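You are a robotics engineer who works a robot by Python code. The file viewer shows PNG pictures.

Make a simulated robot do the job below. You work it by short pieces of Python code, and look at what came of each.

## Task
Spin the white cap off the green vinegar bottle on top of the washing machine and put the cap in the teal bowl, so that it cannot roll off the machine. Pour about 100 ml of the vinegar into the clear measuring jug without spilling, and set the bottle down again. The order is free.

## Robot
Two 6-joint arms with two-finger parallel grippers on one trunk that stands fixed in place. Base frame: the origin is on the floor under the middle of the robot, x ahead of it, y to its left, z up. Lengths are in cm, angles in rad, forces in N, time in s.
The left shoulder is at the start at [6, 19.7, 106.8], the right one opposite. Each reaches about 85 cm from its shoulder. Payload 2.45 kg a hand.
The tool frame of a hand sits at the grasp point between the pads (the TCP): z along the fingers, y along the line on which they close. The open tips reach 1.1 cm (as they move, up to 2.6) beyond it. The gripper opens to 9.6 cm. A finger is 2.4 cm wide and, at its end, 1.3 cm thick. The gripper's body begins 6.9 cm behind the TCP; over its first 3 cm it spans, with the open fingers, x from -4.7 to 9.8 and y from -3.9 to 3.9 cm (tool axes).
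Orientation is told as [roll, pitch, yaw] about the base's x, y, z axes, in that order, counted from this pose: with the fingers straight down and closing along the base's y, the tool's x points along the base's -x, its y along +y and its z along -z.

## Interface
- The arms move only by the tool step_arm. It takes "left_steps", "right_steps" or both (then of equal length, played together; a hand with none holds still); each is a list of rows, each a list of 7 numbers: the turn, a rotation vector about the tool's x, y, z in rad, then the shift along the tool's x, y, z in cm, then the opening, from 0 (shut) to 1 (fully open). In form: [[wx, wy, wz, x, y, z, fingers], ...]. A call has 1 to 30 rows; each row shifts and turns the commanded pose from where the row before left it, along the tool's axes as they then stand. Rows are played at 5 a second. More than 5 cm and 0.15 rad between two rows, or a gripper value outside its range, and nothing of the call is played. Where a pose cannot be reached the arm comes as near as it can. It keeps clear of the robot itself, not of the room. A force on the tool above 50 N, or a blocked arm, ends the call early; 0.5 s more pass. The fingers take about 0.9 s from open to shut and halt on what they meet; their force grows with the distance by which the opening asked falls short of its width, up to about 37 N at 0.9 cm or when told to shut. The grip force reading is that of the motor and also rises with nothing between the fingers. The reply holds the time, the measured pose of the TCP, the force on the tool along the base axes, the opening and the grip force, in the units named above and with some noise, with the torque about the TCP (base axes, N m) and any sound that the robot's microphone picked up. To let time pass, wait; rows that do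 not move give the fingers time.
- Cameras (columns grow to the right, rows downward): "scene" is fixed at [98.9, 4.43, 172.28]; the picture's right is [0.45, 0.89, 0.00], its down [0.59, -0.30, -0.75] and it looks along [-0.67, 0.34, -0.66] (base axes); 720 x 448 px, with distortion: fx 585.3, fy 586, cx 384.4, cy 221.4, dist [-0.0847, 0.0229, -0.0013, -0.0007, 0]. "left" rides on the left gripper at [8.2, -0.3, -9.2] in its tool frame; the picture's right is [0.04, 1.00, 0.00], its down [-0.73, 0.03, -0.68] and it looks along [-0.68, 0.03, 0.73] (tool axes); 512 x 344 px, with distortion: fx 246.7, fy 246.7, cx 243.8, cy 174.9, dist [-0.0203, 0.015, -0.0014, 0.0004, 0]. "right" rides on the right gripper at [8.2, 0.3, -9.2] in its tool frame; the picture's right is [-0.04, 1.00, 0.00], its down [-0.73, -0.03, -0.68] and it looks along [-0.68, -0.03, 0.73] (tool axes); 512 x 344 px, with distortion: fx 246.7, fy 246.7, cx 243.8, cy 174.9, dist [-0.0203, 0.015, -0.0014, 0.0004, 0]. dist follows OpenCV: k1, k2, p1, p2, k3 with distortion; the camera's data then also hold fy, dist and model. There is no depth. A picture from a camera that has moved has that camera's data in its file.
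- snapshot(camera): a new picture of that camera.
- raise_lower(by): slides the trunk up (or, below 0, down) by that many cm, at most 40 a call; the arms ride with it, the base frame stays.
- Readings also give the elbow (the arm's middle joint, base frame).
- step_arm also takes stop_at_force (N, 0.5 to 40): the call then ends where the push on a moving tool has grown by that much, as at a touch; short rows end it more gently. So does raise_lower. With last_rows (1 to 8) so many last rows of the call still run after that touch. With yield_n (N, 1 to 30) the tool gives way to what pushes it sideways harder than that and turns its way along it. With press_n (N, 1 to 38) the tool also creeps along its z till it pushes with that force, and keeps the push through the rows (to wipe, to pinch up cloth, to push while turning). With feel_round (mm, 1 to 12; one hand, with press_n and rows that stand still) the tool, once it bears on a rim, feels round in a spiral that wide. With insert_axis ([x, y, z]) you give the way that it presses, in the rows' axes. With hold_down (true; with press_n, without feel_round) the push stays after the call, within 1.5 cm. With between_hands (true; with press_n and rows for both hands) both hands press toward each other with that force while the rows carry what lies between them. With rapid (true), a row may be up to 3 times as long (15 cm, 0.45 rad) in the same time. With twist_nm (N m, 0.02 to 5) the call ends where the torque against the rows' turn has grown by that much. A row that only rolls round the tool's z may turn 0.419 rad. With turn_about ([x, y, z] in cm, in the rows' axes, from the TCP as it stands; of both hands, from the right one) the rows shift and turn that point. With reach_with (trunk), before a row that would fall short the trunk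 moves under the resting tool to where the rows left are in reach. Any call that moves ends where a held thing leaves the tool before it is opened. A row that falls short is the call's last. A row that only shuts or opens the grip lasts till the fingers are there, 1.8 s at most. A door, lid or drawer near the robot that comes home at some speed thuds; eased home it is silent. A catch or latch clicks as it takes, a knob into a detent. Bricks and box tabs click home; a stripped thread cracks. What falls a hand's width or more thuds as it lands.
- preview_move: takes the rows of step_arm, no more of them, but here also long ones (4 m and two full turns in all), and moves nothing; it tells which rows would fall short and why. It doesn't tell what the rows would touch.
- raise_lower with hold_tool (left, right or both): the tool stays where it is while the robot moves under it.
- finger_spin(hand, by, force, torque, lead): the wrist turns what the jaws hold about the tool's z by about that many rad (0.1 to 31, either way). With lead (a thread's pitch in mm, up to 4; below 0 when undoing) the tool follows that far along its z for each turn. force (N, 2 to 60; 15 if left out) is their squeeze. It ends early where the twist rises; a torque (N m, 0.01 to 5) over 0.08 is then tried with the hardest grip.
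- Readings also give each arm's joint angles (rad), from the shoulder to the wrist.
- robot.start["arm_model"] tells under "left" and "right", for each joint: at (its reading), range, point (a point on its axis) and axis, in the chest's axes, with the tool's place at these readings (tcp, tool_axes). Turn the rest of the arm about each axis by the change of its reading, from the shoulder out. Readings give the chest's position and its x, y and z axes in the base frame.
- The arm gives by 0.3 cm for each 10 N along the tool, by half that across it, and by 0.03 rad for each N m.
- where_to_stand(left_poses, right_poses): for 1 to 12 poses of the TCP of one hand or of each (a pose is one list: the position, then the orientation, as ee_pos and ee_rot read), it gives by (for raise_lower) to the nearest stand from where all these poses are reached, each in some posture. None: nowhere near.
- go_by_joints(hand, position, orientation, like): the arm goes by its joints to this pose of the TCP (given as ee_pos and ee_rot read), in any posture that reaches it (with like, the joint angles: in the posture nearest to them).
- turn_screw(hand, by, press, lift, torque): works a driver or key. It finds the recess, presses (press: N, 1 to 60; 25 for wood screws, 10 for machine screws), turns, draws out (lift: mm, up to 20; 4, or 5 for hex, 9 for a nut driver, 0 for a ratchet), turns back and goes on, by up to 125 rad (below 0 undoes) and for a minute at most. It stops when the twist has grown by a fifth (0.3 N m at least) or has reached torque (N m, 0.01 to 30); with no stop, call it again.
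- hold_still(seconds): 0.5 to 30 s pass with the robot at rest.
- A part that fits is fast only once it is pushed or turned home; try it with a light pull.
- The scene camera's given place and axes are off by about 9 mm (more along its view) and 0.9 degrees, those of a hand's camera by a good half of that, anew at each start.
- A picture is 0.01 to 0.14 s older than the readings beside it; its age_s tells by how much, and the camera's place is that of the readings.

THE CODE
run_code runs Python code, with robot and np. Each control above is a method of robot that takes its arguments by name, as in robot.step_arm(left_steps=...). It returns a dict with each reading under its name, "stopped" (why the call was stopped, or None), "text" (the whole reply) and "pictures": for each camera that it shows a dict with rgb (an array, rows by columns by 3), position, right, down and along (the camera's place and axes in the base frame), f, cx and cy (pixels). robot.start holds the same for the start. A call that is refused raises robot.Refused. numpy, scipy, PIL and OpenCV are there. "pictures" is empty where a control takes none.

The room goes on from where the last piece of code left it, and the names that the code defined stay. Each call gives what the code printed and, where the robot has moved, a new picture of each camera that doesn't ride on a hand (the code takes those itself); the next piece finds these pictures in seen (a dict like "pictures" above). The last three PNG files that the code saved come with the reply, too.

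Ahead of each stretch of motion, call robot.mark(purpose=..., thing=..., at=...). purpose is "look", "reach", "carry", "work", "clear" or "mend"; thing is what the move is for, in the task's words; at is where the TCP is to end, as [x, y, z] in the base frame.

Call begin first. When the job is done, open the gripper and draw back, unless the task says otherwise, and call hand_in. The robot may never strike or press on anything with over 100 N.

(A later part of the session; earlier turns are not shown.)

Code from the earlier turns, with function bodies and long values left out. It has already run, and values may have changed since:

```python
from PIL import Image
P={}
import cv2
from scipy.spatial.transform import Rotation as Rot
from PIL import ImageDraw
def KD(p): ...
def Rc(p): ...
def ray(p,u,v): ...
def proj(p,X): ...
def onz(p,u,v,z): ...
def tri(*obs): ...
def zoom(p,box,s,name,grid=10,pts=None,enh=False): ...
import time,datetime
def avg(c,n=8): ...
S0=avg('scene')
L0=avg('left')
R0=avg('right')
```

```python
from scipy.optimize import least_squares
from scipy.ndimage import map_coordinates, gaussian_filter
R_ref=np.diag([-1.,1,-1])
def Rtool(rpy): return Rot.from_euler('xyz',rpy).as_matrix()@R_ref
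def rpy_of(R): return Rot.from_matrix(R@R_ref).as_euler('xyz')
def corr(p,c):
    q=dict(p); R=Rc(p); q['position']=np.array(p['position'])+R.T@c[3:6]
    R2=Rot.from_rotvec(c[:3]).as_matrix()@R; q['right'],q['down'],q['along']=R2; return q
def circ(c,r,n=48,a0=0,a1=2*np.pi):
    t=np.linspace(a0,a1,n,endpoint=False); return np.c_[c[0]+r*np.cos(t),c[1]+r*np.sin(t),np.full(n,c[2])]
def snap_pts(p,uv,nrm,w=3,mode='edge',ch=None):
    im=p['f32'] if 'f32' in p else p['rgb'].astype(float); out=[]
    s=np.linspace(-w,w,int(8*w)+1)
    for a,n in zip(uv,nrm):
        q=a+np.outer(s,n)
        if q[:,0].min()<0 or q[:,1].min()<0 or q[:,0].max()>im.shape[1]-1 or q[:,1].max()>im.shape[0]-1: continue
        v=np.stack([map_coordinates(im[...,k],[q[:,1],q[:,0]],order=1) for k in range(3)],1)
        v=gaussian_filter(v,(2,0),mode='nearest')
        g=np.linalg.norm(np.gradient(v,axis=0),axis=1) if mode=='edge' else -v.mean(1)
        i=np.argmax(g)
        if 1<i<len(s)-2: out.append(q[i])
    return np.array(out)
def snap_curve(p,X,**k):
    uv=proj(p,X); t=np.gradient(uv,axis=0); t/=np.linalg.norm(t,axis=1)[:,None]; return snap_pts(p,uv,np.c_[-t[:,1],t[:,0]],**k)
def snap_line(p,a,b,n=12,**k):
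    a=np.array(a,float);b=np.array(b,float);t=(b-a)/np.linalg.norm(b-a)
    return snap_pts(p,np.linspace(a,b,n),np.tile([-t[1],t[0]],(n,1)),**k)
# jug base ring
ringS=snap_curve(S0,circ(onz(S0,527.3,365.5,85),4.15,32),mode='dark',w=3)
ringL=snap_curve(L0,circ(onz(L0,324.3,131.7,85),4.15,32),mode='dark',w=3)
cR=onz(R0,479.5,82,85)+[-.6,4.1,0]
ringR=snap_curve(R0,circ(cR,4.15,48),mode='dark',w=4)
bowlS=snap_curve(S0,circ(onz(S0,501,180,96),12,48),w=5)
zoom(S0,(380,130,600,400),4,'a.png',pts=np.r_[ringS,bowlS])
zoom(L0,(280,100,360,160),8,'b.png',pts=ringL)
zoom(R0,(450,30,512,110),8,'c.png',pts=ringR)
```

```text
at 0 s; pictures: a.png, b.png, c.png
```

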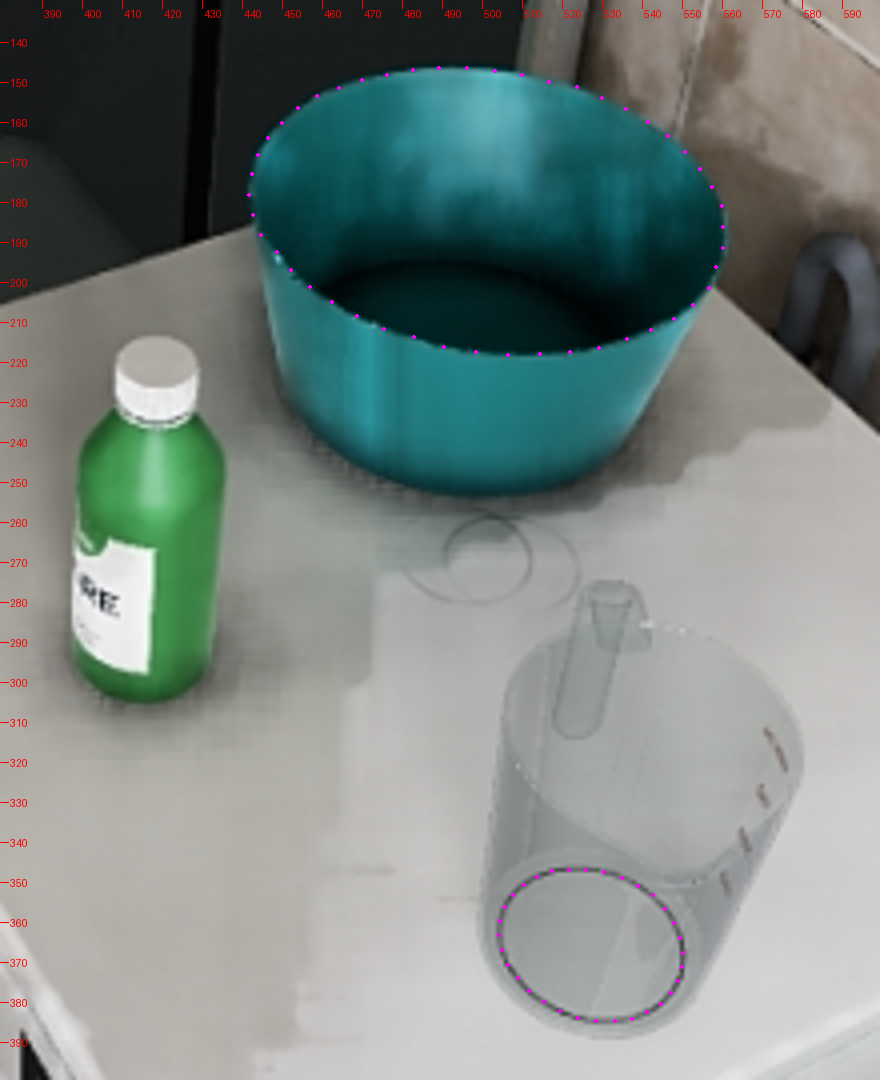

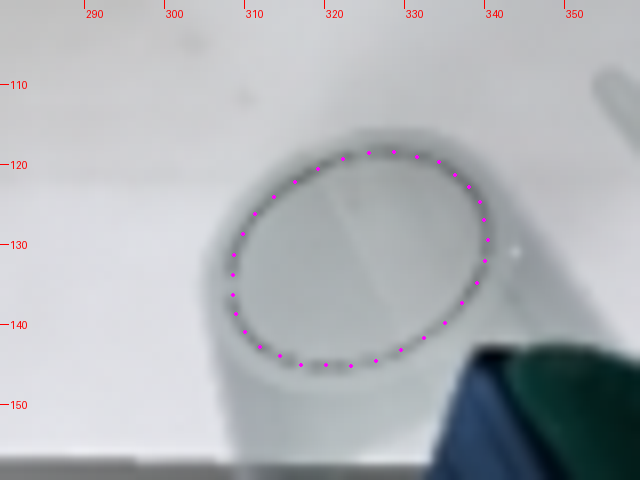

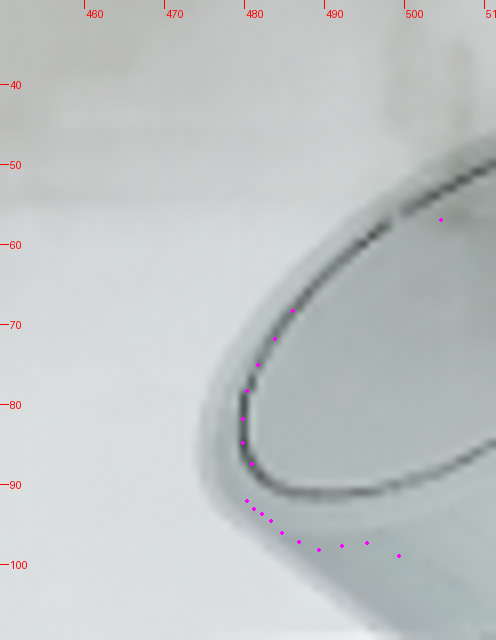

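```python
def snap_poly(p,pts,**k):
    uv=np.array(pts,float); t=np.gradient(uv,axis=0); t/=np.linalg.norm(t,axis=1)[:,None]; return snap_pts(p,uv,np.c_[-t[:,1],t[:,0]],**k)
ringR=snap_poly(R0,[(508,51),(503,53.7),(495,59.3),(490,64),(486,68.3),(482,75),(480,82),(481,87.5),(485,90.6),(490,91.3),(496,90.8),(503,89),(508,86.7)],mode='dark',w=2)
bowlL=snap_poly(L0,[(435.5,5),(434.5,15),(435,27),(437.5,38),(442,48),(450,55),(460,60),(475,62),(490,61.3),(505,58.5)],w=3)
capL=snap_poly(L0,[(345.5,53),(346,58),(344.5,64),(341,69),(336,72.3),(330,73.6),(325,72.6)],w=2)
capL=np.r_[capL,snap_poly(L0,[(320.2,60),(322,54),(326,49.5),(331,46.8),(337,46.2)],w=2)]
capS=snap_poly(S0,[(409,222),(411,224.5),(414.5,226),(418.5,226.5),(422.5,226),(426,224.3),(428,222)],w=2)
capS=np.r_[capS,snap_poly(S0,[(410,216.5),(413,214.5),(418.5,213.3),(423,214.3),(426.5,216.5)],w=2)]
edges={ 'xp':[('L',snap_line(L0,(240,155.4),(430,159.4),20)),('R',snap_line(R0,(376,114.2),(490,110.5)))],
        'yp':[('L',snap_line(L0,(440,155),(508,64))),('S',snap_line(S0,(562,205),(694,326)))],
        'xm':[('S',snap_line(S0,(308,228.8),(438,187.5)))]}
u=edges['xp'][0][1]; edges['xp'][0]=('L',u[(u[:,0]<303)|(u[:,0]>372)])
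hL=np.array([29.3,32.62,128.8]);hR=np.array([43.62,5.11,124.19])
RL0=Rtool([-0.002,0,0.001]);RR0=Rtool([0,0,0])
pairs=[[('L',157.5,127),('R',207,116.5)],[('L',49.5,152),('R',94,149.5)],[('L',168.5,194),('R',167,162.5)],[('L',160.5,174.5),('R',209.5,168)],[('L',235.5,288),('R',313.5,286.5)],[('L',206.5,162.5),('R',257.5,152)]]
for pr in pairs: print(tri(*[({'L':L0,'R':R0}[c],u,v) for c,u,v in pr]))
```

```text
(array([108.83, -19.86,   0.67]), [np.float64(0.45), np.float64(0.45)])
(array([126.7 , -94.46,   6.79]), [np.float64(0.3), np.float64(0.3)])
(array([ 21.44,  22.47, 143.84]), [np.float64(11.59), np.float64(11.59)])
(array([141.13, -21.58,  10.81]), [np.float64(0.32), np.float64(0.32)])
(array([152.62,  33.26,  84.15]), [np.float64(0.59), np.float64(0.59)])
(array([134.7 ,  10.36,   3.68]), [np.float64(0.29), np.float64(0.29)])
at 0 s; pictures: none, as the robot has not moved
```

```python
pairs=[pairs[i] for i in (0,1,3,4,5)]
base={'S':S0,'L':L0,'R':R0}
def rays(p,uv):
    K,D=KD(p); n=cv2.undistortPoints(np.array(uv,float).reshape(-1,1,2),K,D)[:,0]
    d=np.c_[n,np.ones(len(n))]@Rc(p); return np.array(p['position'],float),d/np.linalg.norm(d,axis=1)[:,None]
def onzs(p,uv,z):
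    o,d=rays(p,uv); return o+d*((z-o[2])/d[:,2])[:,None]
def circres(p,uv,c,r):
    X=onzs(p,uv,c[2]); e=np.linalg.norm(X[:,:2]-c[:2],axis=1)-r
    return e*p['f']/np.linalg.norm(c-p['position'])
class Par:
    def __init__(s,**k):
        s.k={};x=[];i=0
        for n,v in k.items():
            v=np.atleast_1d(np.array(v,float)).ravel(); s.k[n]=slice(i,i+len(v)); i+=len(v); x+=list(v)
        s.x0=np.array(x)
    def get(s,x): return {n:x[sl] for n,sl in s.k.items()}
pad={'L':[((-1,-1),(155.7,174.5)),((-1,1),(326.3,176.7)),((1,-1),(146.2,139)),((1,1),(339,142.8))],
     'R':[((-1,-1),(151.5,178)),((-1,1),(331.3,174)),((1,-1),(136.5,141.5)),((1,1),(342,134.5))]}
knobH={'L':[(-1,(73,211)),(1,(403.5,218))],'R':[(-1,(54.5,220.5)),(1,(419,213))]}
knobS=[('L',-1,(304,94.5)),('L',1,(385.5,75.3)),('R',-1,(114.5,248.5)),('R',1,(224.5,215.3))]
HP={'L':(hL,RL0),'R':(hR,RR0)}
par=Par(cS=np.zeros(6),cL=np.zeros(6),cR=np.zeros(6),ring=[55,55,85,4.15],bowl=[25,70,96,12],cap=[31.5,44.8,104,1.8],top=[85,63,88,3.5,0],
        pts=[tri(*[(base[c],u,v) for c,u,v in pr])[0] for pr in pairs],pad=[1.2,4.8,1.1],knob=[1.5,6.2,-3.8])
def res0(g,C):
    r=[]
    r+=[g['cS'][:3]/0.009,g['cS'][3:]/[.5,.5,.9]]
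    for k in('cL','cR'): r+=[g[k][:3]/0.006,g[k][3:]/[.3,.3,.55]]
    for c,uv in(('S',ringS),('L',ringL),('R',ringR)): r.append(circres(C[c],uv,g['ring'][:3],g['ring'][3])/1.0)
    for c,uv in(('S',bowlS),('L',bowlL)): r.append(circres(C[c],uv,g['bowl'][:3],g['bowl'][3])/1.2)
    for c,uv in(('S',capS),('L',capL)): r.append(circres(C[c],uv,g['cap'][:3],g['cap'][3])/1.0)
    zt,xp,yp,xm,a=g['top']; ex=np.array([np.cos(a),np.sin(a)]);ey=np.array([-np.sin(a),np.cos(a)])
    for nm,e,val in(('xp',ex,xp),('yp',ey,yp),('xm',ex,xm)):
        for c,uv in edges[nm]:
            X=onzs(C[c],uv,zt); r.append((X[:,:2]@e-val)*C[c]['f']/np.linalg.norm(X-C[c]['position'],axis=1)/1.5)
    r.append([(g['ring'][2]-zt-0.2)/0.25])
    for i,(pr,X) in enumerate(zip(pairs,g['pts'].reshape(-1,3))):
        for c,u,v in pr: r.append((proj(C[c],X)[0]-[u,v])/0.8)
        if i in(0,1,4): r.append([(X[2]-1)/1.0])
    r.append((g['pad']-[1.2,4.8,1.1])/[.15,.08,.15])
    for c in 'LR':
        h,R=HP[c]
        for (sx,sy),uv in pad[c]: r.append((proj(C[c],h+R@(g['pad']*[sx,sy,1]))[0]-uv)/1.5)
        for sy,uv in knobH[c]: r.append((proj(C[c],h+R@(g['knob']*[1,sy,1]))[0]-uv)/2.5)
    for c,sy,uv in knobS:
        h,R=HP[c]; r.append((proj(C['S'],h+R@(g['knob']*[-1,sy,1]))[0]-uv)/1.0)
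    return r
def res(x):
    g=par.get(x); C={c:corr(base[c],g['c'+c]) for c in 'SLR'}
    return np.concatenate(res0(g,C))
sol=least_squares(res,par.x0,loss='soft_l1',f_scale=1.5)
G=par.get(sol.x); sd=par.get(np.sqrt(np.diag(np.linalg.inv(sol.jac.T@sol.jac))))
np.set_printoptions(precision=3)
for k in G: print(k,G[k],'+-',sd[k] if k!='pts' else '')
print(sol.cost,len(sol.fun),np.sort(np.abs(sol.fun))[-10:])
```

```text
cS [0.    0.004 0.006 0.105 0.262 1.931] +- [0.003 0.004 0.003 0.318 0.265 0.306]
cL [ 0.005 -0.003 -0.008 -0.058  0.039 -0.156] +- [0.004 0.003 0.003 0.058 0.112 0.209]
cR [ 0.001  0.002  0.004  0.337 -0.154  0.818] +- [0.004 0.003 0.003 0.057 0.112 0.2  ]
ring [55.2   54.462 84.847  4.019] +- [0.191 0.201 0.301 0.03 ]
bowl [21.062 70.618 97.035 12.357] +- [0.226 0.275 0.313 0.067]
cap [ 31.624  44.73  104.007   1.746] +- [0.134 0.128 0.227 0.035]
top [84.629 63.542 88.864  4.012 -0.001] +- [0.382 0.369 0.477 0.509 0.005]
pts [109.2   -19.598   0.782 131.335 -99.108   0.989 142.759 -21.829   9.424 151.587  33.121  84.689 137.264  10.372   1.04 ] +- 
pad [1.205 4.822 1.011] +- [0.038 0.065 0.144]
knob [ 1.151  6.101 -3.563] +- [0.151 0.068 0.205]
14.39890647911912 297 [0.735 0.864 0.891 0.938 0.964 1.122 1.13  1.266 1.488 2.146]
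at 0 s; pictures: none, as the robot has not moved
```

```python
CS=G['cS'].copy();CL=G['cL'].copy();CR=G['cR'].copy()
Sc=corr(S0,CS);Lc=corr(L0,CL);Rcam=corr(R0,CR)
ZT=84.75; B=np.array([31.62,44.73]); J=np.array([55.2,54.46])
def axdist(p,uv,c):
    o,d=rays(p,uv); t=((c-o[:2])@d[:,:2].T)/(d[:,:2]**2).sum(1); X=o+d*t[:,None]
    return np.c_[np.cross(d[:,:2]/np.linalg.norm(d[:,:2],axis=1)[:,None],X[:,:2]-c),X[:,2]]
eL=snap_line(S0,(399.6,247),(397.7,290),10,w=2); eR=snap_line(S0,(435.8,250),(432.2,291),10,w=2)
print(axdist(Sc,eL,B).T);print(axdist(Sc,eR,B).T)
jL=snap_line(S0,(505,308),(499,358),8,w=2); jR=snap_line(S0,(578,328),(555,376),8,w=2)
print(axdist(Sc,jL,J).T);print(axdist(Sc,jR,J).T)
rim=[(505.5,305),(507,299),(511,293.5),(517,289),(541,285.5),(550,286.7),(560,290.5),(570,297.5),(577,306.5),(580,316),(579,324),(505.8,313),(508.8,321)]
f=lambda x:np.r_[circres(Sc,rim,np.r_[J,x[0]],x[1])]
s=least_squares(f,[98,5.7]);print(s.x,s.fun)
f=lambda x:np.r_[circres(Sc,rim,x[:3],x[3]),(x[:2]-J)/.3]
s2=least_squares(f,[55,55,98,5.7]);print(s2.x,s2.fun)
print('spout',onz(Sc,550,350,s.x[0]),'handle',tri((Sc,532,276),(Lc,376,134)),tri((Sc,523,313),(Lc,354.5,108)))
prof=[(0.0,2.7),(0.6,3.3),(12.8,3.3),(16.4,1.7),(17.2,1.8),(19.3,1.8)]
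pts=np.vstack([circ(np.r_[B,ZT+h],r,60) for h,r in prof])
zoom(S0,(380,200,460,320),9,'a.png',pts=proj(Sc,pts))
zoom(L0,(270,0,370,90),9,'b.png',pts=proj(Lc,pts))
zoom(S0,(485,260,600,400),8,'c.png',enh=True,pts=proj(Sc,np.vstack([circ(np.r_[J,s.x[0]],s.x[1]),circ(np.r_[J,ZT],4.7)])))
```

```text
[[ 3.315  3.377  3.163  3.132  3.147  3.303  3.463  3.433  3.45   3.079]
 [97.425 96.222 94.983 93.736 92.473 91.199 89.906 88.579 87.233 85.838]]
[[-3.367 -3.363 -3.36  -3.31  -3.353 -3.303 -3.252 -3.201 -3.149 -3.435]
 [97.185 96.031 94.86  93.67  92.466 91.24  89.995 88.73  87.446 86.159]]
[[ 5.919  5.651  5.538  5.504  5.427  5.348  5.222  5.136]
 [98.195 96.439 94.629 92.765 90.855 88.895 86.885 84.817]]
[[-5.948 -5.904 -5.706 -5.464 -5.375 -5.243 -5.069 -4.931]
 [98.636 96.824 94.967 93.058 91.09  89.065 86.982 84.834]]
[99.251  5.932] [-0.137  0.194  0.116  0.07  -0.837  0.004  0.346  0.389  0.209 -0.007 -0.44  -0.078  0.172]
[55.2   54.46  99.251  5.932] [-0.139  0.192  0.113  0.068 -0.838  0.003  0.346  0.39   0.211 -0.003 -0.436 -0.079  0.172 -0.001 -0.001]
spout [61.676 50.892 99.251] handle (array([46.85 , 59.16 , 97.646]), [np.float64(0.16), np.float64(0.16)]) (array([46.851, 58.771, 87.577]), [np.float64(0.3), np.float64(0.3)])
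at 0 s; pictures: a.png, b.png, c.png
```

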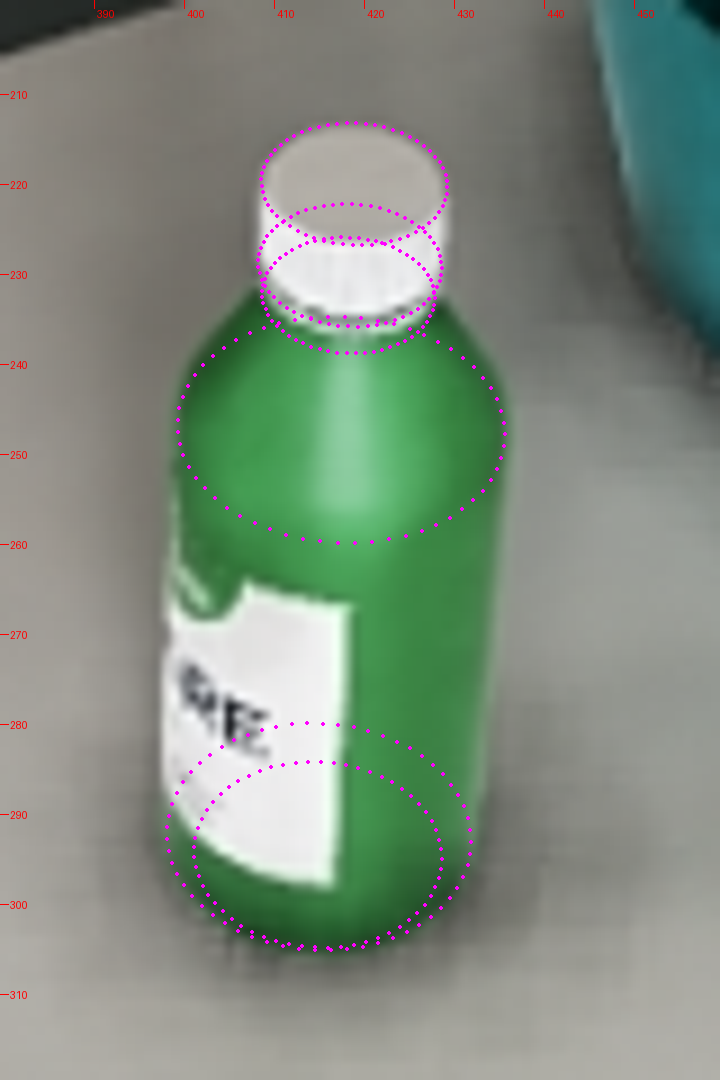

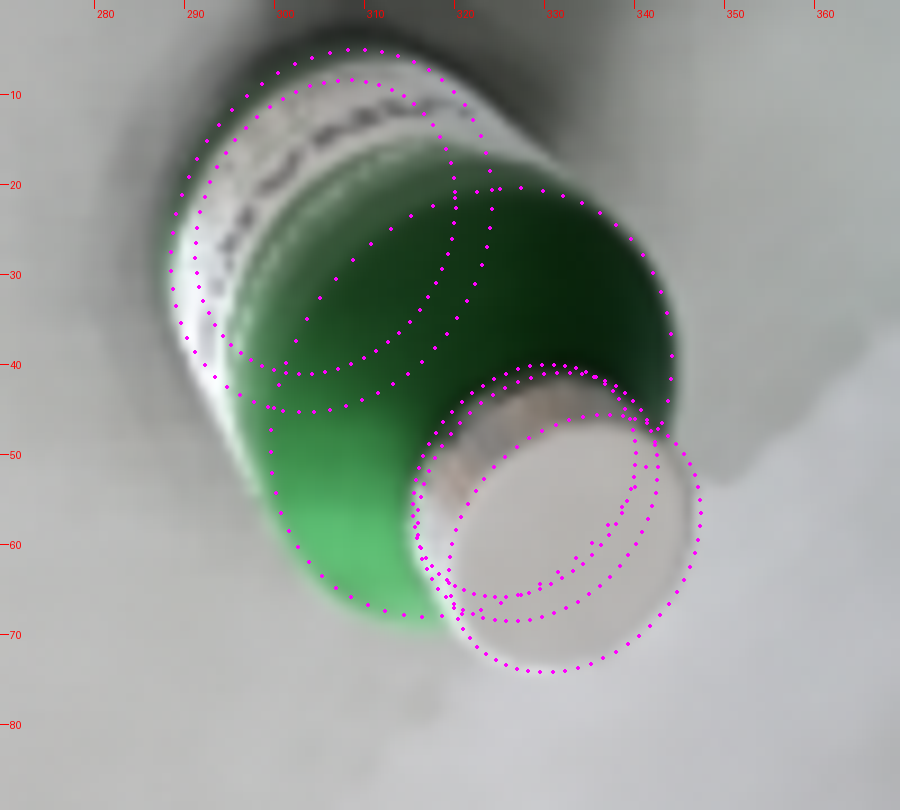

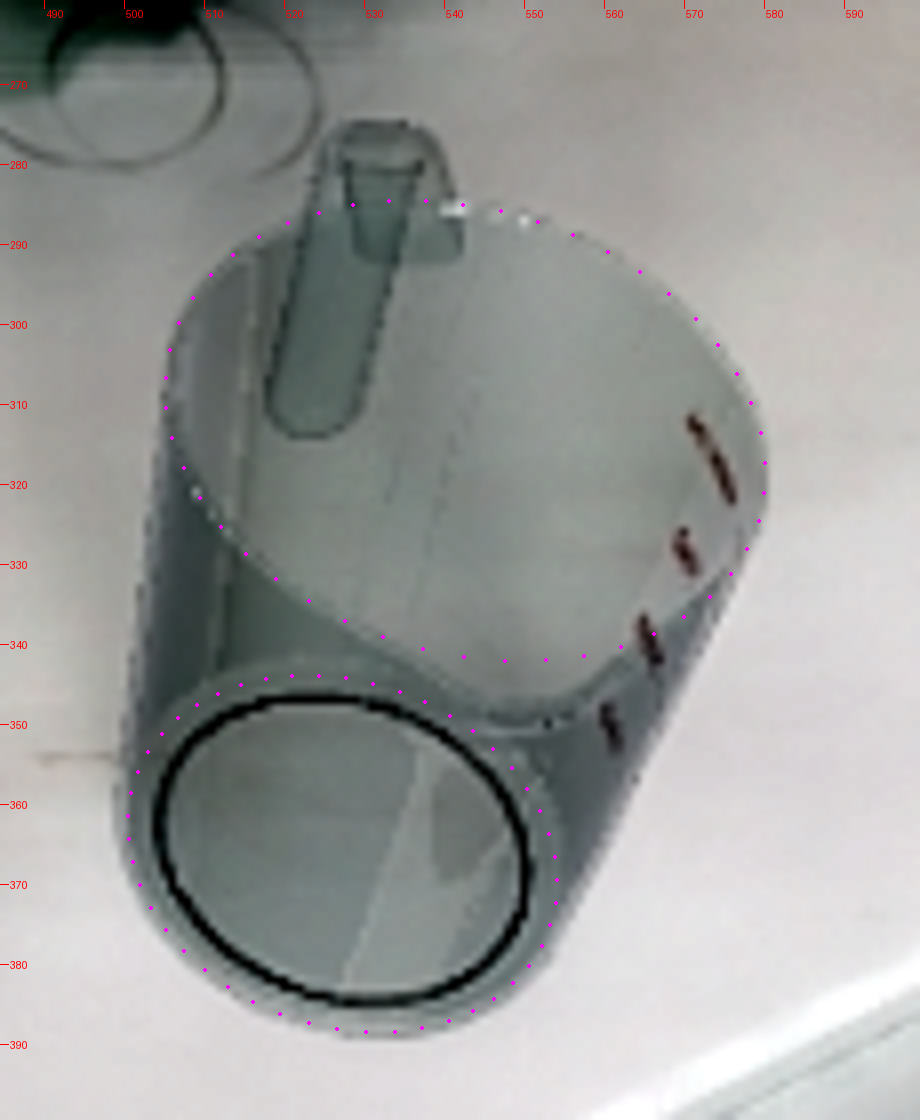

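```python
AM=robot.start['arm_model']; CH=np.array([0.12,0.14,106.7])
IDX=[0,1,3,4,5,6]
def rod(a,t):
    K=np.array([[0,-a[2],a[1]],[a[2],0,-a[0]],[-a[1],a[0],0]]); return np.eye(3)+np.sin(t)*K+(1-np.cos(t))*K@K
_M={}
for h in('left','right'):
    m=AM[h]; ax=np.array(m['axis']); ax[IDX]/=np.linalg.norm(ax[IDX],axis=1)[:,None]
    _M[h]=(np.array(m['at']),np.array(m['point']),ax,np.array(m['tcp']),Rot.from_matrix(np.array(m['tool_axes']).T).as_matrix(),np.array(m['range'])[IDX])
def fk(h,q,dz=0):
    at,pt,ax,tcp,TA,rg=_M[h]; R=np.eye(3);t=CH+[0,0,dz];Ps=[];As=[]
    for k,i in enumerate(IDX):
        Ps.append(R@pt[i]+t);As.append(R@ax[i])
        Ri=rod(ax[i],q[k]-at[i]); t=t+R@(pt[i]-Ri@pt[i]); R=R@Ri
    return R@tcp+t,R@TA,np.array(Ps),np.array(As)
def ik(h,p,R,q0,dz=0,it=80):
    q=np.array(q0,float);rg=_M[h][5]
    for _ in range(it):
        x,Rq,Ps,As=fk(h,q,dz); e=np.r_[(p-x)/30,Rot.from_matrix(R@Rq.T).as_rotvec()]
        if np.linalg.norm(e)<1e-4: break
        Jm=np.r_[np.cross(As,x-Ps).T/30,As.T]
        dq=Jm.T@np.linalg.solve(Jm@Jm.T+1e-3*np.eye(6),e); n=np.abs(dq).max()
        if n>.3:dq*=.3/n
        q=np.clip(q+dq,rg[:,0],rg[:,1])
    x,Rq,Ps,As=fk(h,q,dz)
    return q,np.linalg.norm(p-x)+30*np.linalg.norm(Rot.from_matrix(R@Rq.T).as_rotvec())
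rng=np.random.default_rng(0)
def ikall(h,p,R,dz=0,n=25):
    rg=_M[h][5];out=[]
    for i in range(n):
        q,e=ik(h,p,R,rng.uniform(rg[:,0],rg[:,1]),dz)
        if e<.1 and not any(np.abs(q-o).max()<.05 for o in out): out.append(q)
    return out
qL0=_M['left'][0][IDX];qR0=_M['right'][0][IDX]
def side(th,pitch=0,up=1):
    # fingers point along heading th, pitched down by pitch; tool x (camera) up if up=1
    z=np.array([np.cos(th)*np.cos(pitch),np.sin(th)*np.cos(pitch),-np.sin(pitch)])
    x=up*np.array([np.cos(th)*np.sin(pitch),np.sin(th)*np.sin(pitch),np.cos(pitch)])
    return np.c_[x,np.cross(z,x),z]
np.set_printoptions(precision=2)
for h in('right','left'):
  for th in ((40,60,80,100) if h=='right' else (-30,0,20,45,70,90)):
    for pt in(0,20,40):
        for up in (1,-1):
            s=ikall(h,np.r_[B,93],side(np.radians(th),np.radians(pt),up),n=12)
            print(h,th,pt,up,[list(np.round(q,1).tolist()) for q in s])
print([onz(Sc,u,v,89) for u,v in((283,235),(280,260),(265,300),(240,320),(150,357),(60,350))])
```

```text
right 40 0 1 [[-1.4, 1.6, 1.4, -2.4, 1.2, -0.4], [-1.4, 1.6, 1.4, 0.7, -1.2, 2.7]]
right 40 0 -1 [[-1.4, 1.6, 1.4, 0.7, -1.2, -0.4]]
right 40 20 1 [[-1.4, 1.4, 1.4, 1.0, -0.8, 2.5]]
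right 40 20 -1 [[-1.4, 1.4, 1.4, 1.0, -0.8, -0.7], [-1.4, 1.4, 1.4, -2.1, 0.8, 2.5]]
right 40 40 1 [[-1.3, 1.3, 1.2, 1.8, -0.5, 1.7], [-1.3, 1.3, 1.2, -1.4, 0.5, -1.4]]
right 40 40 -1 [[-1.3, 1.3, 1.2, 1.8, -0.5, -1.4], [-1.3, 1.3, 1.2, -1.4, 0.5, 1.7]]
right 60 0 1 [[-1.2, 1.5, 1.6, 0.2, -1.2, 2.9]]
right 60 0 -1 [[-1.2, 1.5, 1.6, 0.2, -1.2, -0.2]]
right 60 20 1 [[-1.2, 1.3, 1.6, -2.8, 0.7, -0.3], [-1.2, 1.3, 1.6, 0.4, -0.7, 2.8]]
right 60 20 -1 [[-1.2, 1.3, 1.6, 0.4, -0.7, -0.3], [-1.2, 1.3, 1.6, -2.8, 0.7, 2.8]]
right 60 40 1 [[-1.2, 1.3, 1.4, 1.3, -0.2, 1.8], [-1.2, 1.3, 1.4, -1.8, 0.2, -1.3]]
right 60 40 -1 [[-1.2, 1.3, 1.4, 1.3, -0.2, -1.3], [-1.2, 1.3, 1.4, -1.8, 0.2, 1.8]]
right 80 0 1 [[-1.0, 1.5, 1.5, 2.8, 1.1, -0.0]]
right 80 0 -1 [[-1.0, 1.5, 1.5, -0.4, -1.1, -0.0]]
right 80 20 1 [[-1.1, 1.3, 1.6, 2.7, 0.6, 0.1]]
right 80 20 -1 [[-1.1, 1.3, 1.6, -0.4, -0.6, 0.1]]
right 80 40 1 [[-1.1, 1.3, 1.4, 1.6, 0.1, 1.3]]
right 80 40 -1 [[-1.1, 1.3, 1.4, -1.6, -0.1, 1.3], [-1.1, 1.3, 1.4, 1.6, 0.1, -1.9]]
right 100 0 1 [[-0.9, 1.5, 1.3, 2.1, 1.0, 0.3], [-0.9, 1.5, 1.3, -1.0, -1.0, -2.8]]
right 100 0 -1 [[-0.9, 1.5, 1.3, -1.0, -1.0, 0.3], [-0.9, 1.5, 1.3, 2.1, 1.0, -2.8]]
right 100 20 1 [[-0.9, 1.4, 1.3, -1.3, -0.7, -2.5], [-0.9, 1.4, 1.3, 1.9, 0.7, 0.6]]
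right 100 20 -1 [[-0.9, 1.4, 1.3, 1.9, 0.7, -2.5], [-0.9, 1.4, 1.3, -1.3, -0.7, 0.6]]
right 100 40 1 [[-1.0, 1.3, 1.2, -2.1, -0.5, -1.6], [-1.0, 1.3, 1.2, 1.0, 0.5, 1.5]]
right 100 40 -1 [[-1.0, 1.3, 1.2, 1.0, 0.5, -1.6], [-1.0, 1.3, 1.2, -2.1, -0.5, 1.5]]
left -30 0 1 [[1.4, 0.7, 2.0, 1.2, 1.5, 0.1]]
left -30 0 -1 [[1.4, 0.7, 2.0, -1.9, -1.5, 0.1]]
left -30 20 1 [[1.4, 0.5, 2.1, -2.0, -1.2, -2.9], [1.4, 0.5, 2.1, 1.2, 1.2, 0.2]]
left -30 20 -1 [[1.4, 0.5, 2.1, 1.2, 1.2, -2.9], [1.4, 0.5, 2.1, -2.0, -1.2, 0.2]]
left -30 40 1 [[1.2, 0.3, 2.2, -2.1, -0.9, -2.7], [1.2, 0.3, 2.2, 1.0, 0.9, 0.5]]
left -30 40 -1 [[1.2, 0.3, 2.2, -2.1, -0.9, 0.5], [1.2, 0.3, 2.2, 1.0, 0.9, -2.7]]
left 0 0 1 [[1.5, 0.7, 2.4, -1.5, -1.6, 2.8], [1.5, 0.7, 2.4, 1.7, 1.6, -0.3]]
left 0 0 -1 [[1.5, 0.7, 2.4, -1.5, -1.6, -0.3]]
left 0 20 1 [[1.4, 0.4, 2.5, 1.8, 1.2, -0.1]]
left 0 20 -1 [[1.4, 0.4, 2.5, -1.3, -1.2, -0.1]]
left 0 40 1 [[1.2, 0.1, 2.5, 1.8, 0.7, 0.2], [1.2, 0.1, 2.5, -1.4, -0.7, -3.0]]
left 0 40 -1 [[1.2, 0.1, 2.5, -1.4, -0.7, 0.2]]
left 20 0 1 []
left 20 0 -1 []
left 20 20 1 []
left 20 20 -1 []
left 20 40 1 []
left 20 40 -1 []
left 45 0 1 []
left 45 0 -1 []
left 45 20 1 []
left 45 20 -1 []
left 45 40 1 []
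left 45 40 -1 []
left 70 0 1 []
left 70 0 -1 []
left 70 20 1 []
left 70 20 -1 []
left 70 40 1 []
left 70 40 -1 []
left 90 0 1 [[0.3, 1.0, 2.4, -1.8, 2.0, 0.2]]
left 90 0 -1 [[0.3, 1.0, 2.4, -1.8, 2.0, -2.9], [0.3, 1.0, 2.4, 1.4, -2.0, 0.2]]
left 90 20 1 [[0.2, 0.7, 2.5, -1.8, 1.6, 0.0]]
left 90 20 -1 [[0.2, 0.7, 2.5, 1.3, -1.6, 0.0]]
left 90 40 1 [[0.3, 0.4, 2.5, -1.7, 1.2, -0.3], [0.3, 0.4, 2.5, 1.4, -1.2, 2.9]]
left 90 40 -1 [[0.3, 0.4, 2.5, 1.4, -1.2, -0.3], [0.3, 0.4, 2.5, -1.7, 1.2, 2.9]]
[array([ 8.44, 26.09, 89.  ]), array([15.17, 23.15, 89.  ]), array([23.93, 17.24, 89.  ]), array([26.52, 11.72, 89.  ]), array([27.71, -4.5 , 89.  ]), array([ 19.45, -18.69,  89.  ])]
at 0 s; pictures: none, as the robot has not moved
```

```python
for q3 in (0.035,0.1,0.2,0.3,0.4,0.5,0.6,0.8,1.0):
    q=qR0.copy();q[2]=q3;x,R,Ps,As=fk('right',q);print(q3,round(np.linalg.norm(Ps[4]-Ps[1]),2),end=' | ')
print()
SH={'right':CH+[5.96,-19.72,.15],'left':CH+[5.96,19.72,.15]}
HM=19.0; RM=1.4
def pourpose(Rg,hg,dang,tilt,lip,dep=0):
    # Rg: tool orientation with the bottle upright; bottle axis passes dep beyond.. ; returns TCP,R
    d=np.array([np.cos(dang),np.sin(dang),0]); T=rod(np.cross([0,0,1],d),tilt)
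    off=d*RM+[0,0,HM-hg]
    return lip-T@off,T@Rg
best=[]
for pt in(0,15,30,45):
  for hg in (6,8):
    b=[]
    for dang in range(-60,130,10):
        d=np.array([np.cos(np.radians(dang)),np.sin(np.radians(dang)),0])
        lip=np.r_[J,103]-2*d
        for th in range(0,140,10):
            Rg=side(np.radians(th),np.radians(pt))
            for dz in(-15,-10,-5,0,4):
                m=0
                for t in(50,65,80,90):
                    p,R=pourpose(Rg,hg,np.radians(dang),np.radians(t),lip)
                    m=max(m,np.linalg.norm(p-22.16*R[:,2]-SH['right']-[0,0,dz]))
                b.append((round(m,1),dang,th,dz))
    b.sort();print(pt,hg,b[:3],[x for x in b if x[3]==0][:3])
```

```text
0.035 62.11 | 0.1 62.27 | 0.2 62.4 | 0.3 62.37 | 0.4 62.18 | 0.5 61.84 | 0.6 61.34 | 0.8 59.9 | 1.0 57.86 | 
0 6 [(np.float64(62.7), 0, 80, -5), (np.float64(62.7), 0, 80, 0), (np.float64(62.7), 110, 30, -5)] [(np.float64(62.7), 0, 80, 0), (np.float64(62.7), 110, 30, 0), (np.float64(63.1), 10, 90, 0)]
0 8 [(np.float64(63.5), 0, 80, 0), (np.float64(63.6), 110, 30, 0), (np.float64(63.6), 120, 40, 0)] [(np.float64(63.5), 0, 80, 0), (np.float64(63.6), 110, 30, 0), (np.float64(63.6), 120, 40, 0)]
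15 6 [(np.float64(65.8), -10, 70, 0), (np.float64(65.9), -10, 70, 4), (np.float64(65.9), -10, 80, -5)] [(np.float64(65.8), -10, 70, 0), (np.float64(65.9), 120, 40, 0), (np.float64(66.3), -20, 60, 0)]
15 8 [(np.float64(66.5), -20, 70, -5), (np.float64(66.5), -10, 80, -5), (np.float64(66.7), -20, 60, 0)] [(np.float64(66.7), -20, 60, 0), (np.float64(66.7), -20, 70, 0), (np.float64(66.7), -10, 70, 0)]
30 6 [(np.float64(69.3), -20, 70, -5), (np.float64(69.3), -20, 70, 0), (np.float64(69.6), -30, 60, -5)] [(np.float64(69.3), -20, 70, 0), (np.float64(69.6), -30, 60, 0), (np.float64(69.6), -20, 60, 0)]
30 8 [(np.float64(69.6), -30, 60, -5), (np.float64(69.6), -30, 60, 0), (np.float64(69.8), -20, 70, -5)] [(np.float64(69.6), -30, 60, 0), (np.float64(69.8), -20, 70, 0), (np.float64(69.9), -30, 50, 0)]
45 6 [(np.float64(73.3), -30, 60, -5), (np.float64(73.3), -30, 60, 0), (np.float64(73.4), -40, 50, 0)] [(np.float64(73.3), -30, 60, 0), (np.float64(73.4), -40, 50, 0), (np.float64(73.5), -30, 50, 0)]
45 8 [(np.float64(73.2), -40, 50, 0), (np.float64(73.3), -40, 50, 4), (np.float64(73.3), -40, 60, -5)] [(np.float64(73.2), -40, 50, 0), (np.float64(73.4), -40, 60, 0), (np.float64(73.5), -50, 50, 0)]
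at 0 s; pictures: none, as the robot has not moved
```

```python
rs=[robot.snapshot(camera='left') for i in range(40)]
print(rs[0]['text']); print(list(rs[0].keys()))
for k in('left_wrist_force','left_ft_torque','right_wrist_force','left_ee_pos','left_ee_rot','time_s'):
    if k in rs[0]:
        a=np.array([r[k] for r in rs]);print(k,a.mean(0),a.std(0))
```

```text
taken
['stopped', 'text', 'taken', 'pictures']
at 0 s; pictures: none, as the robot has not moved
```

```python
def rows_from(p0,R0_,path):
    rows=[];p=np.array(p0,float);R=R0_
    for pn,Rn,g in path:
        rows.append([*Rot.from_matrix(R.T@Rn).as_rotvec(),*(R.T@(pn-p)),float(g)]);p,R=np.array(pn,float),Rn
    return [[float(v) for v in r] for r in rows]
def ease(n,a=0.25):
    t=(np.arange(n*20)+.5)/(n*20); v=np.minimum(1,np.minimum(t,1-t)/a); s=np.cumsum(v)/v.sum(); return s[19::20]
def slerp(Ra,Rb,s): return Ra@Rot.from_rotvec(s*Rot.from_matrix(Ra.T@Rb).as_rotvec()).as_matrix()
def line(pa,Ra,pb,Rb,n,ga,gb=None):
    gb=ga if gb is None else gb
    return [(np.array(pa)+(np.array(pb)-pa)*s,slerp(Ra,Rb,s),ga+(gb-ga)*s) for s in ease(n)]
def mx(rows):
    a=np.array(rows);return np.linalg.norm(a[:,:3],axis=1).max().round(3),np.linalg.norm(a[:,3:6],axis=1).max().round(2)
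def handpts(w):
    pts=[]
    for x in(-4.7,0,5,10.3):
        for y in(-3.9,0,3.9):
            for z in(-6.9,-9.5,-12): pts.append((x,y,z))
    for z in(-14,-17,-20,-22,-25):
        for a in np.arange(0,6.28,.785): pts.append((4.8*np.cos(a),4.8*np.sin(a),z))
    ext=2.6-(6.9-np.sqrt(6.9**2-(w/2-.5)**2))
    for s in(-1,1):
        for x in(-1.2,1.2):
            for y,z in((0,0),(1.3,0),(0,-2.3),(1.5,-2.3),(0,-4.6),(2.4,-4.6)): pts.append((x,s*(w/2+y),ext+z))
    return np.array(pts)
def sd_cyl(X,c,hs,rs):
    # distance to a solid of revolution given by heights and radii
    hh=np.linspace(hs[0],hs[-1],60);rr=np.interp(hh,hs,rs);r=np.linalg.norm(X[:,:2]-c,axis=1)
    return np.hypot(np.maximum(r[:,None]-rr,0),X[:,2:3]-hh).min()
def sd_shell(X,c,hs,rs):
    hh=np.linspace(hs[0],hs[-1],60);rr=np.interp(hh,hs,rs);r=np.linalg.norm(X[:,:2]-c,axis=1)
    return np.hypot(r[:,None]-rr,X[:,2:3]-hh).min()
BW=np.array([21.06,70.62])
def clear(X):
    d=np.linalg.norm(np.maximum(np.maximum([4,31.3,0]-X,X-[63.5,89,ZT]),0),axis=1).min()
    return dict(mach=d,bot=sd_cyl(X,B,ZT+np.array([0,12.9,16.5,19.3]),[3.35,3.35,1.8,1.8]),jug=min(sd_cyl(X,J,[ZT,99.3],[5,6]),sd_cyl(X,np.array([47.6,58.7]),[87,98.6],[1.5,2]),sd_cyl(X,np.array([60.3,51.6]),[96,99.3],[.5,1.6])),bowl=sd_shell(X,BW,[ZT,97],[10,12.4]))
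def chk(h,path,q,dz=0,every=1):
    for i,(p,R,g) in enumerate(path):
        q,e=ik(h,p,R,q,dz)
        if i%every==0 or i==len(path)-1:
            c=clear(p+handpts(9.6*g)@R.T); print(i,p.round(1),q.round(2),round(e,2),{k:round(float(v),1) for k,v in c.items()})
    return q
RgR=side(np.radians(82),np.radians(20),-1); pgR=np.r_[B,94.6]; preR=pgR-9*RgR[:,2]
qpre,e=ik('right',preR,RgR,[-1.1,1.3,1.6,-.4,-.6,.1]);qg,e=ik('right',pgR,RgR,qpre);print(qpre,qg,e)
pathR=[(*fk('right',qR0+(qpre-qR0)*s)[:2],1) for s in ease(22,.2)]
chk('right',pathR,qR0,every=2)
rR=rows_from(*fk('right',qR0)[:2],pathR);print(mx(rR))
print(robot.preview_move(right_steps=rR)['text'])
print(clear(pgR+handpts(6.66)@RgR.T))
```

```text
[-0.99  1.04  1.93 -0.48 -0.72  0.04] [-1.05  1.27  1.55 -0.5  -0.58  0.14] 0.001068336633465859
0 [ 43.8   5.5 124.1] [-0.78  0.71  0.81 -0.26  1.86  0.72] 0.0 {'mach': 43.1, 'bot': 38.2, 'jug': 44.9, 'bowl': 56.8}
2 [ 45.2   7.9 122.1] [-0.79  0.72  0.86 -0.27  1.73  0.69] 0.0 {'mach': 40.3, 'bot': 35.6, 'jug': 41.7, 'bowl': 54.3}
4 [ 47.3  12.6 118.1] [-0.81  0.76  0.98 -0.3   1.47  0.62] 0.0 {'mach': 35.0, 'bot': 30.8, 'jug': 35.6, 'bowl': 49.4}
6 [ 48.7  17.7 114. ] [-0.83  0.8   1.11 -0.32  1.17  0.54] 0.0 {'mach': 29.5, 'bot': 25.6, 'jug': 29.3, 'bowl': 44.1}
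8 [ 48.8  22.6 110.1] [-0.86  0.83  1.24 -0.35  0.88  0.46] 0.0 {'mach': 24.7, 'bot': 20.7, 'jug': 23.8, 'bowl': 38.9}
10 [ 47.7  27.  106.5] [-0.88  0.87  1.36 -0.37  0.58  0.38] 0.0 {'mach': 20.7, 'bot': 16.0, 'jug': 19.7, 'bowl': 33.8}
12 [ 45.3  30.9 103.4] [-0.91  0.91  1.49 -0.4   0.28  0.31] 0.0 {'mach': 17.0, 'bot': 11.1, 'jug': 17.8, 'bowl': 28.8}
14 [ 41.8  33.8 100.9] [-0.93  0.95  1.62 -0.43 -0.01  0.24] 0.0 {'mach': 14.2, 'bot': 6.3, 'jug': 17.1, 'bowl': 24.3}
16 [37.4 35.7 99. ] [-0.96  0.99  1.75 -0.45 -0.31  0.15] 0.0 {'mach': 10.5, 'bot': 2.9, 'jug': 16.4, 'bowl': 21.1}
18 [33.  36.4 98. ] [-0.98  1.02  1.86 -0.47 -0.57  0.08] 0.0 {'mach': 8.0, 'bot': 3.5, 'jug': 17.9, 'bowl': 19.8}
20 [30.7 36.4 97.7] [-0.99  1.04  1.92 -0.48 -0.7   0.05] 0.0 {'mach': 7.2, 'bot': 5.0, 'jug': 19.3, 'bowl': 19.8}
21 [30.4 36.4 97.7] [-0.99  1.04  1.93 -0.48 -0.72  0.04] 0.0 {'mach': 7.1, 'bot': 5.2, 'jug': 19.5, 'bowl': 19.8}
(np.float64(0.109), np.float64(3.52))
right hand would fall short: row 2, 3, 4, 5, 9, 10, 11, 19, 20, 21 (row 2: the arm would meet the robot's body; short by 1.1 cm and 0.035 rad; no clear posture reaches the last pose from here; with reach_with the robot looks for a place from which the rows are in reach)
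{'mach': np.float64(2.5311049948522566), 'bot': np.float64(0.03938221545203646), 'jug': np.float64(14.621376257088745), 'bowl': np.float64(11.596351618316357)}
at 0 s; pictures: scene
```

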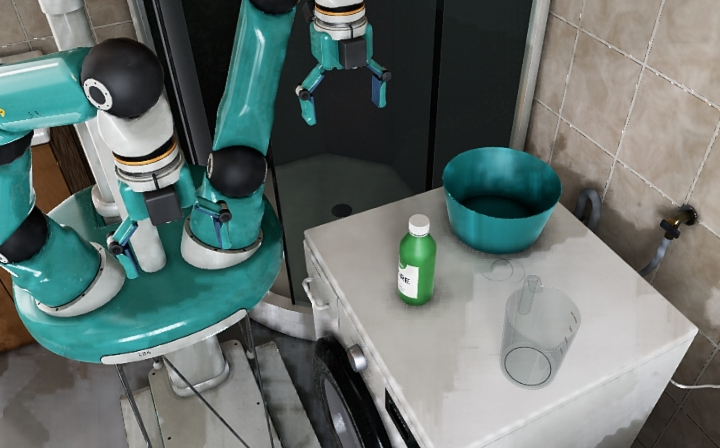

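```python
pR,RR=np.array(robot.start['right_ee_pos']),Rtool(robot.start['right_ee_rot'])
pL,RL=np.array(robot.start['left_ee_pos']),Rtool(robot.start['left_ee_rot'])
def pose(p,R): return [float(v) for v in np.r_[p,rpy_of(R)]]
r=robot.preview_move(right_steps=rR);print({k:v for k,v in r.items() if k not in('pictures',)})
for up in(-1,1):
  for th in(60,70,82,95,110):
    for pt in (10,20,30):
        R=side(np.radians(th),np.radians(pt),up);o=[]
        for back in(0,7):
            r=robot.where_to_stand(right_poses=[pose(pgR-back*R[:,2],R)]);o.append(r['text'].replace('\n',' '))
        print(up,th,pt,o)
```

```text
{'stopped': None, 'text': "right hand would fall short: row 2, 3, 4, 5, 9, 10, 11, 19, 20, 21 (row 2: the arm would meet the robot's body; short by 1.1 cm and 0.035 rad; no clear posture reaches the last pose from here; with reach_with the robot looks for a place from which the rows are in reach)", 'right hand would fall short': "row 2, 3, 4, 5, 9, 10, 11, 19, 20, 21 (row 2: the arm would meet the robot's body; short by 1.1 cm and 0.035 rad; no clear posture reaches the last pose from here; with reach_with the robot looks for a place from which the rows are in reach)"}
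-1 60 10 ['by: None', 'by: None']
-1 60 20 ['by: None', 'by: None']
-1 60 30 ['by: None', 'by: None']
-1 70 10 ['by: None', 'by: None']
-1 70 20 ['by: None', 'by: None']
-1 70 30 ['by: None', 'by: None']
-1 82 10 ['by: None', 'by: None']
-1 82 20 ['by: None', 'by: None']
-1 82 30 ['by: None', 'by: None']
-1 95 10 ['by: None', 'by: None']
-1 95 20 ['by: None', 'by: None']
-1 95 30 ['by: None', 'by: None']
-1 110 10 ['by: None', 'by: None']
-1 110 20 ['by: None', 'by: None']
-1 110 30 ['by: None', 'by: None']
1 60 10 ['by: None', 'by: None']
1 60 20 ['by: None', 'by: None']
1 60 30 ['by: None', 'by: None']
1 70 10 ['by: None', 'by: None']
1 70 20 ['by: None', 'by: None']
1 70 30 ['by: None', 'by: None']
1 82 10 ['by: None', 'by: None']
1 82 20 ['by: None', 'by: None']
1 82 30 ['by: None', 'by: None']
1 95 10 ['by: None', 'by: None']
1 95 20 ['by: None', 'by: None']
1 95 30 ['by: None', 'by: None']
1 110 10 ['by: None', 'by: None']
1 110 20 ['by: None', 'by: None']
1 110 30 ['by: None', 'by: None']
at 0 s; pictures: scene
```

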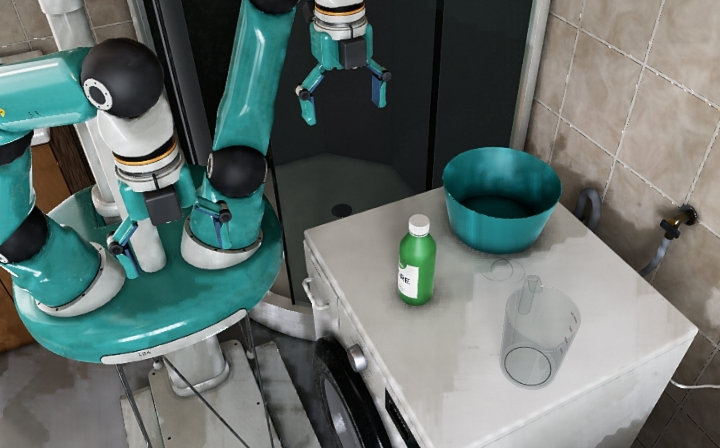

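```python
def wts(h,p,R):
    r=robot.where_to_stand(**{h+'_poses':[pose(np.array(p,float),R)]});return r['text'].replace('\n',' ')
print(wts('right',pR,RR),wts('left',pL,RL),wts('left',np.r_[B,105],RL))
for p in([50,0,100],[50,20,100],[45,30,100],[40,40,100],[31.6,44.7,105],[31.6,44.7,94.6]):
    print(p,[(th,up,wts('right',p,side(np.radians(th),np.radians(20),up))) for th in(30,80,120) for up in(1,-1)])
print('left')
for th in(-40,-20,0):
    print([(th,up,wts('left',pgR,side(np.radians(th),np.radians(15),up))) for up in(1,-1)])
```

```text
by: None by: 0.0 by: 0.0
[50, 0, 100] [(30, 1, 'by: 0.0'), (30, -1, 'by: 0.0'), (80, 1, 'by: 0.0'), (80, -1, 'by: 0.0'), (120, 1, 'by: 0.0'), (120, -1, 'by: 0.0')]
[50, 20, 100] [(30, 1, 'by: None'), (30, -1, 'by: None'), (80, 1, 'by: 0.0'), (80, -1, 'by: 0.0'), (120, 1, 'by: 0.0'), (120, -1, 'by: 0.0')]
[45, 30, 100] [(30, 1, 'by: None'), (30, -1, 'by: None'), (80, 1, 'by: -20.0'), (80, -1, 'by: -20.0'), (120, 1, 'by: None'), (120, -1, 'by: None')]
[40, 40, 100] [(30, 1, 'by: None'), (30, -1, 'by: None'), (80, 1, 'by: None'), (80, -1, 'by: None'), (120, 1, 'by: None'), (120, -1, 'by: None')]
[31.6, 44.7, 105] [(30, 1, 'by: None'), (30, -1, 'by: None'), (80, 1, 'by: None'), (80, -1, 'by: None'), (120, 1, 'by: None'), (120, -1, 'by: None')]
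[31.6, 44.7, 94.6] [(30, 1, 'by: None'), (30, -1, 'by: None'), (80, 1, 'by: None'), (80, -1, 'by: None'), (120, 1, 'by: None'), (120, -1, 'by: None')]
left
[(-40, 1, 'by: 0.0'), (-40, -1, 'by: 0.0')]
[(-20, 1, 'by: 0.0'), (-20, -1, 'by: 0.0')]
[(0, 1, 'by: 0.0'), (0, -1, 'by: 0.0')]
at 0 s; pictures: scene
```

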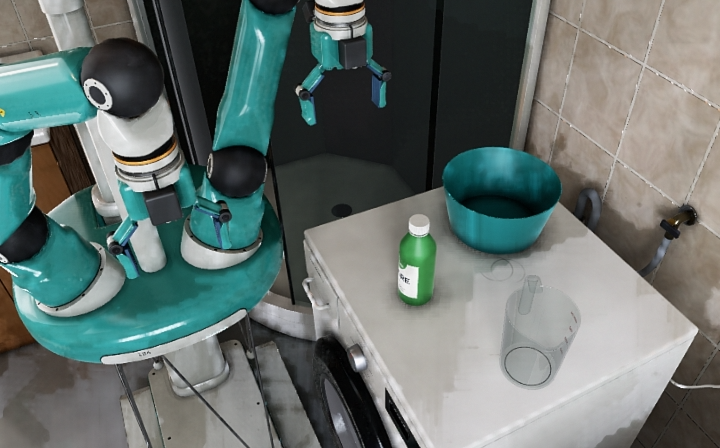

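```python
zoom(S0,(0,0,330,448),3,'a.png',grid=20)
for uv in((150,262),(110,205)):
    print([onz(Sc,*uv,z) for z in(85,88,91)])
x,R,Ps,As=fk('right',qR0);print(Ps,proj(Sc,Ps))
for z in (90,100,110,120,130,140,150): print(z,proj(Sc,[[8,0,z],[-3,0,z]]).ravel())
```

```text
[array([-0.27, -0.74, 85.  ]), array([ 3.16, -0.54, 88.  ]), array([ 6.59, -0.33, 91.  ])]
[array([-23.77,  -6.15,  85.  ]), array([-19.52,  -5.75,  88.  ]), array([-15.27,  -5.36,  91.  ])]
[[  6.08 -14.16  92.  ]
 [  6.08 -19.58 106.85]
 [ 23.44 -11.52 134.54]
 [ 29.76  -7.13 140.6 ]
 [ 43.56   5.15 146.52]
 [ 43.57   5.15 139.52]] [[ 74.34 279.23]
 [ 11.1  228.57]
 [-11.2  124.46]
 [  6.52  94.31]
 [121.66  71.55]
 [141.38 136.18]]
90 [154.35 269.8  145.09 235.35]
100 [140.3  231.48 131.6  197.59]
110 [124.65 188.16 116.72 155.34]
120 [107.15 138.94 100.24 107.87]
130 [87.51 82.75 81.95 54.33]
140 [65.36 18.25 61.55 -6.34]
150 [ 40.17 -56.28  38.59 -75.48]
at 0 s; pictures: a.png
```

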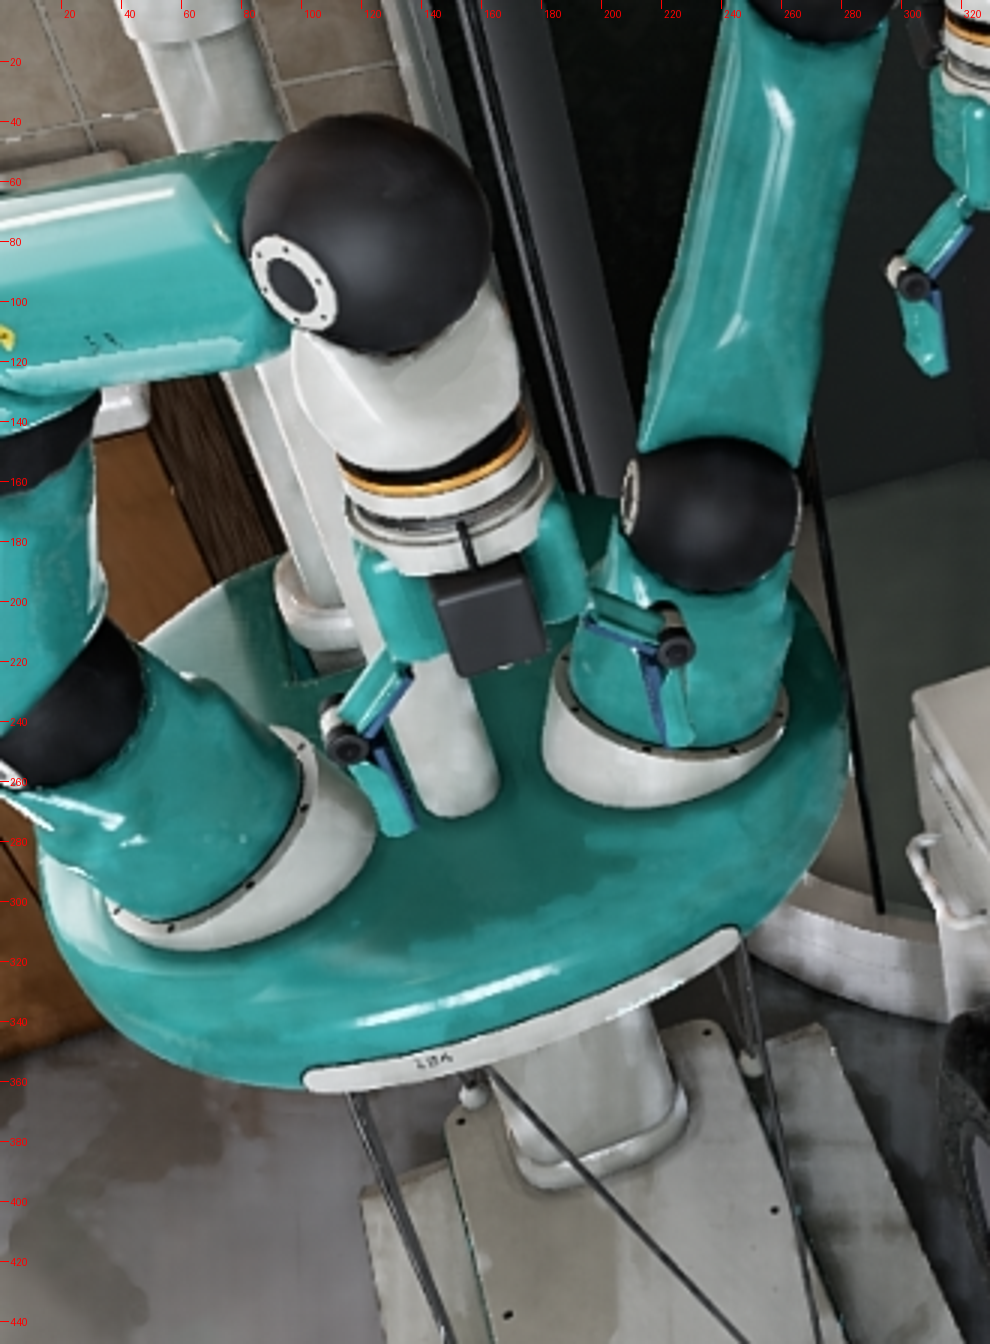

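```python
t0=time.time()
for q2,q3 in((0.7,0.8),(1.0,1.0),(1.3,1.0),(1.3,1.5),(1.6,1.0),(1.6,0.4),(1.0,1.6)):
    o=[]
    for q1 in(-.5,-.6,-.7,-.8,-.9,-1.0,-1.1,-1.2):
        p,R,Ps,_=fk('right',[q1,q2,q3,0.3,-0.6,1.5]); o.append(wts('right',p,R)[4:])
    print(q2,q3,o,Ps[2].round(0),Ps[4].round(0))
print(time.time()-t0)
```

```text
0.7 0.8 ['None', 'None', 'None', 'None', 'None', 'None', 'None', 'None'] [ 15.  -6. 137.] [ 25.  16. 151.]
1.0 1.0 ['0.0', '0.0', 'None', 'None', 'None', 'None', 'None', 'None'] [ 17.   2. 131.] [ 27.  29. 131.]
1.3 1.0 ['0.0', 'None', 'None', 'None', 'None', 'None', 'None', 'None'] [ 18.   8. 123.] [ 27.  34. 115.]
1.3 1.5 ['-10.0', 'None', 'None', 'None', 'None', 'None', 'None', 'None'] [ 18.   8. 123.] [ 23.  28. 103.]
1.6 1.0 ['None', 'None', 'None', 'None', 'None', 'None', 'None', 'None'] [ 18.  11. 113.] [25. 34. 98.]
1.6 0.4 ['None', 'None', 'None', 'None', 'None', 'None', 'None', 'None'] [ 18.  11. 113.] [ 28.  38. 114.]
1.0 1.6 ['0.0', '0.0', 'None', 'None', 'None', 'None', 'None', 'None'] [ 17.   2. 131.] [ 23.  25. 115.]
6.48065447807312
at 0 s; pictures: scene
```

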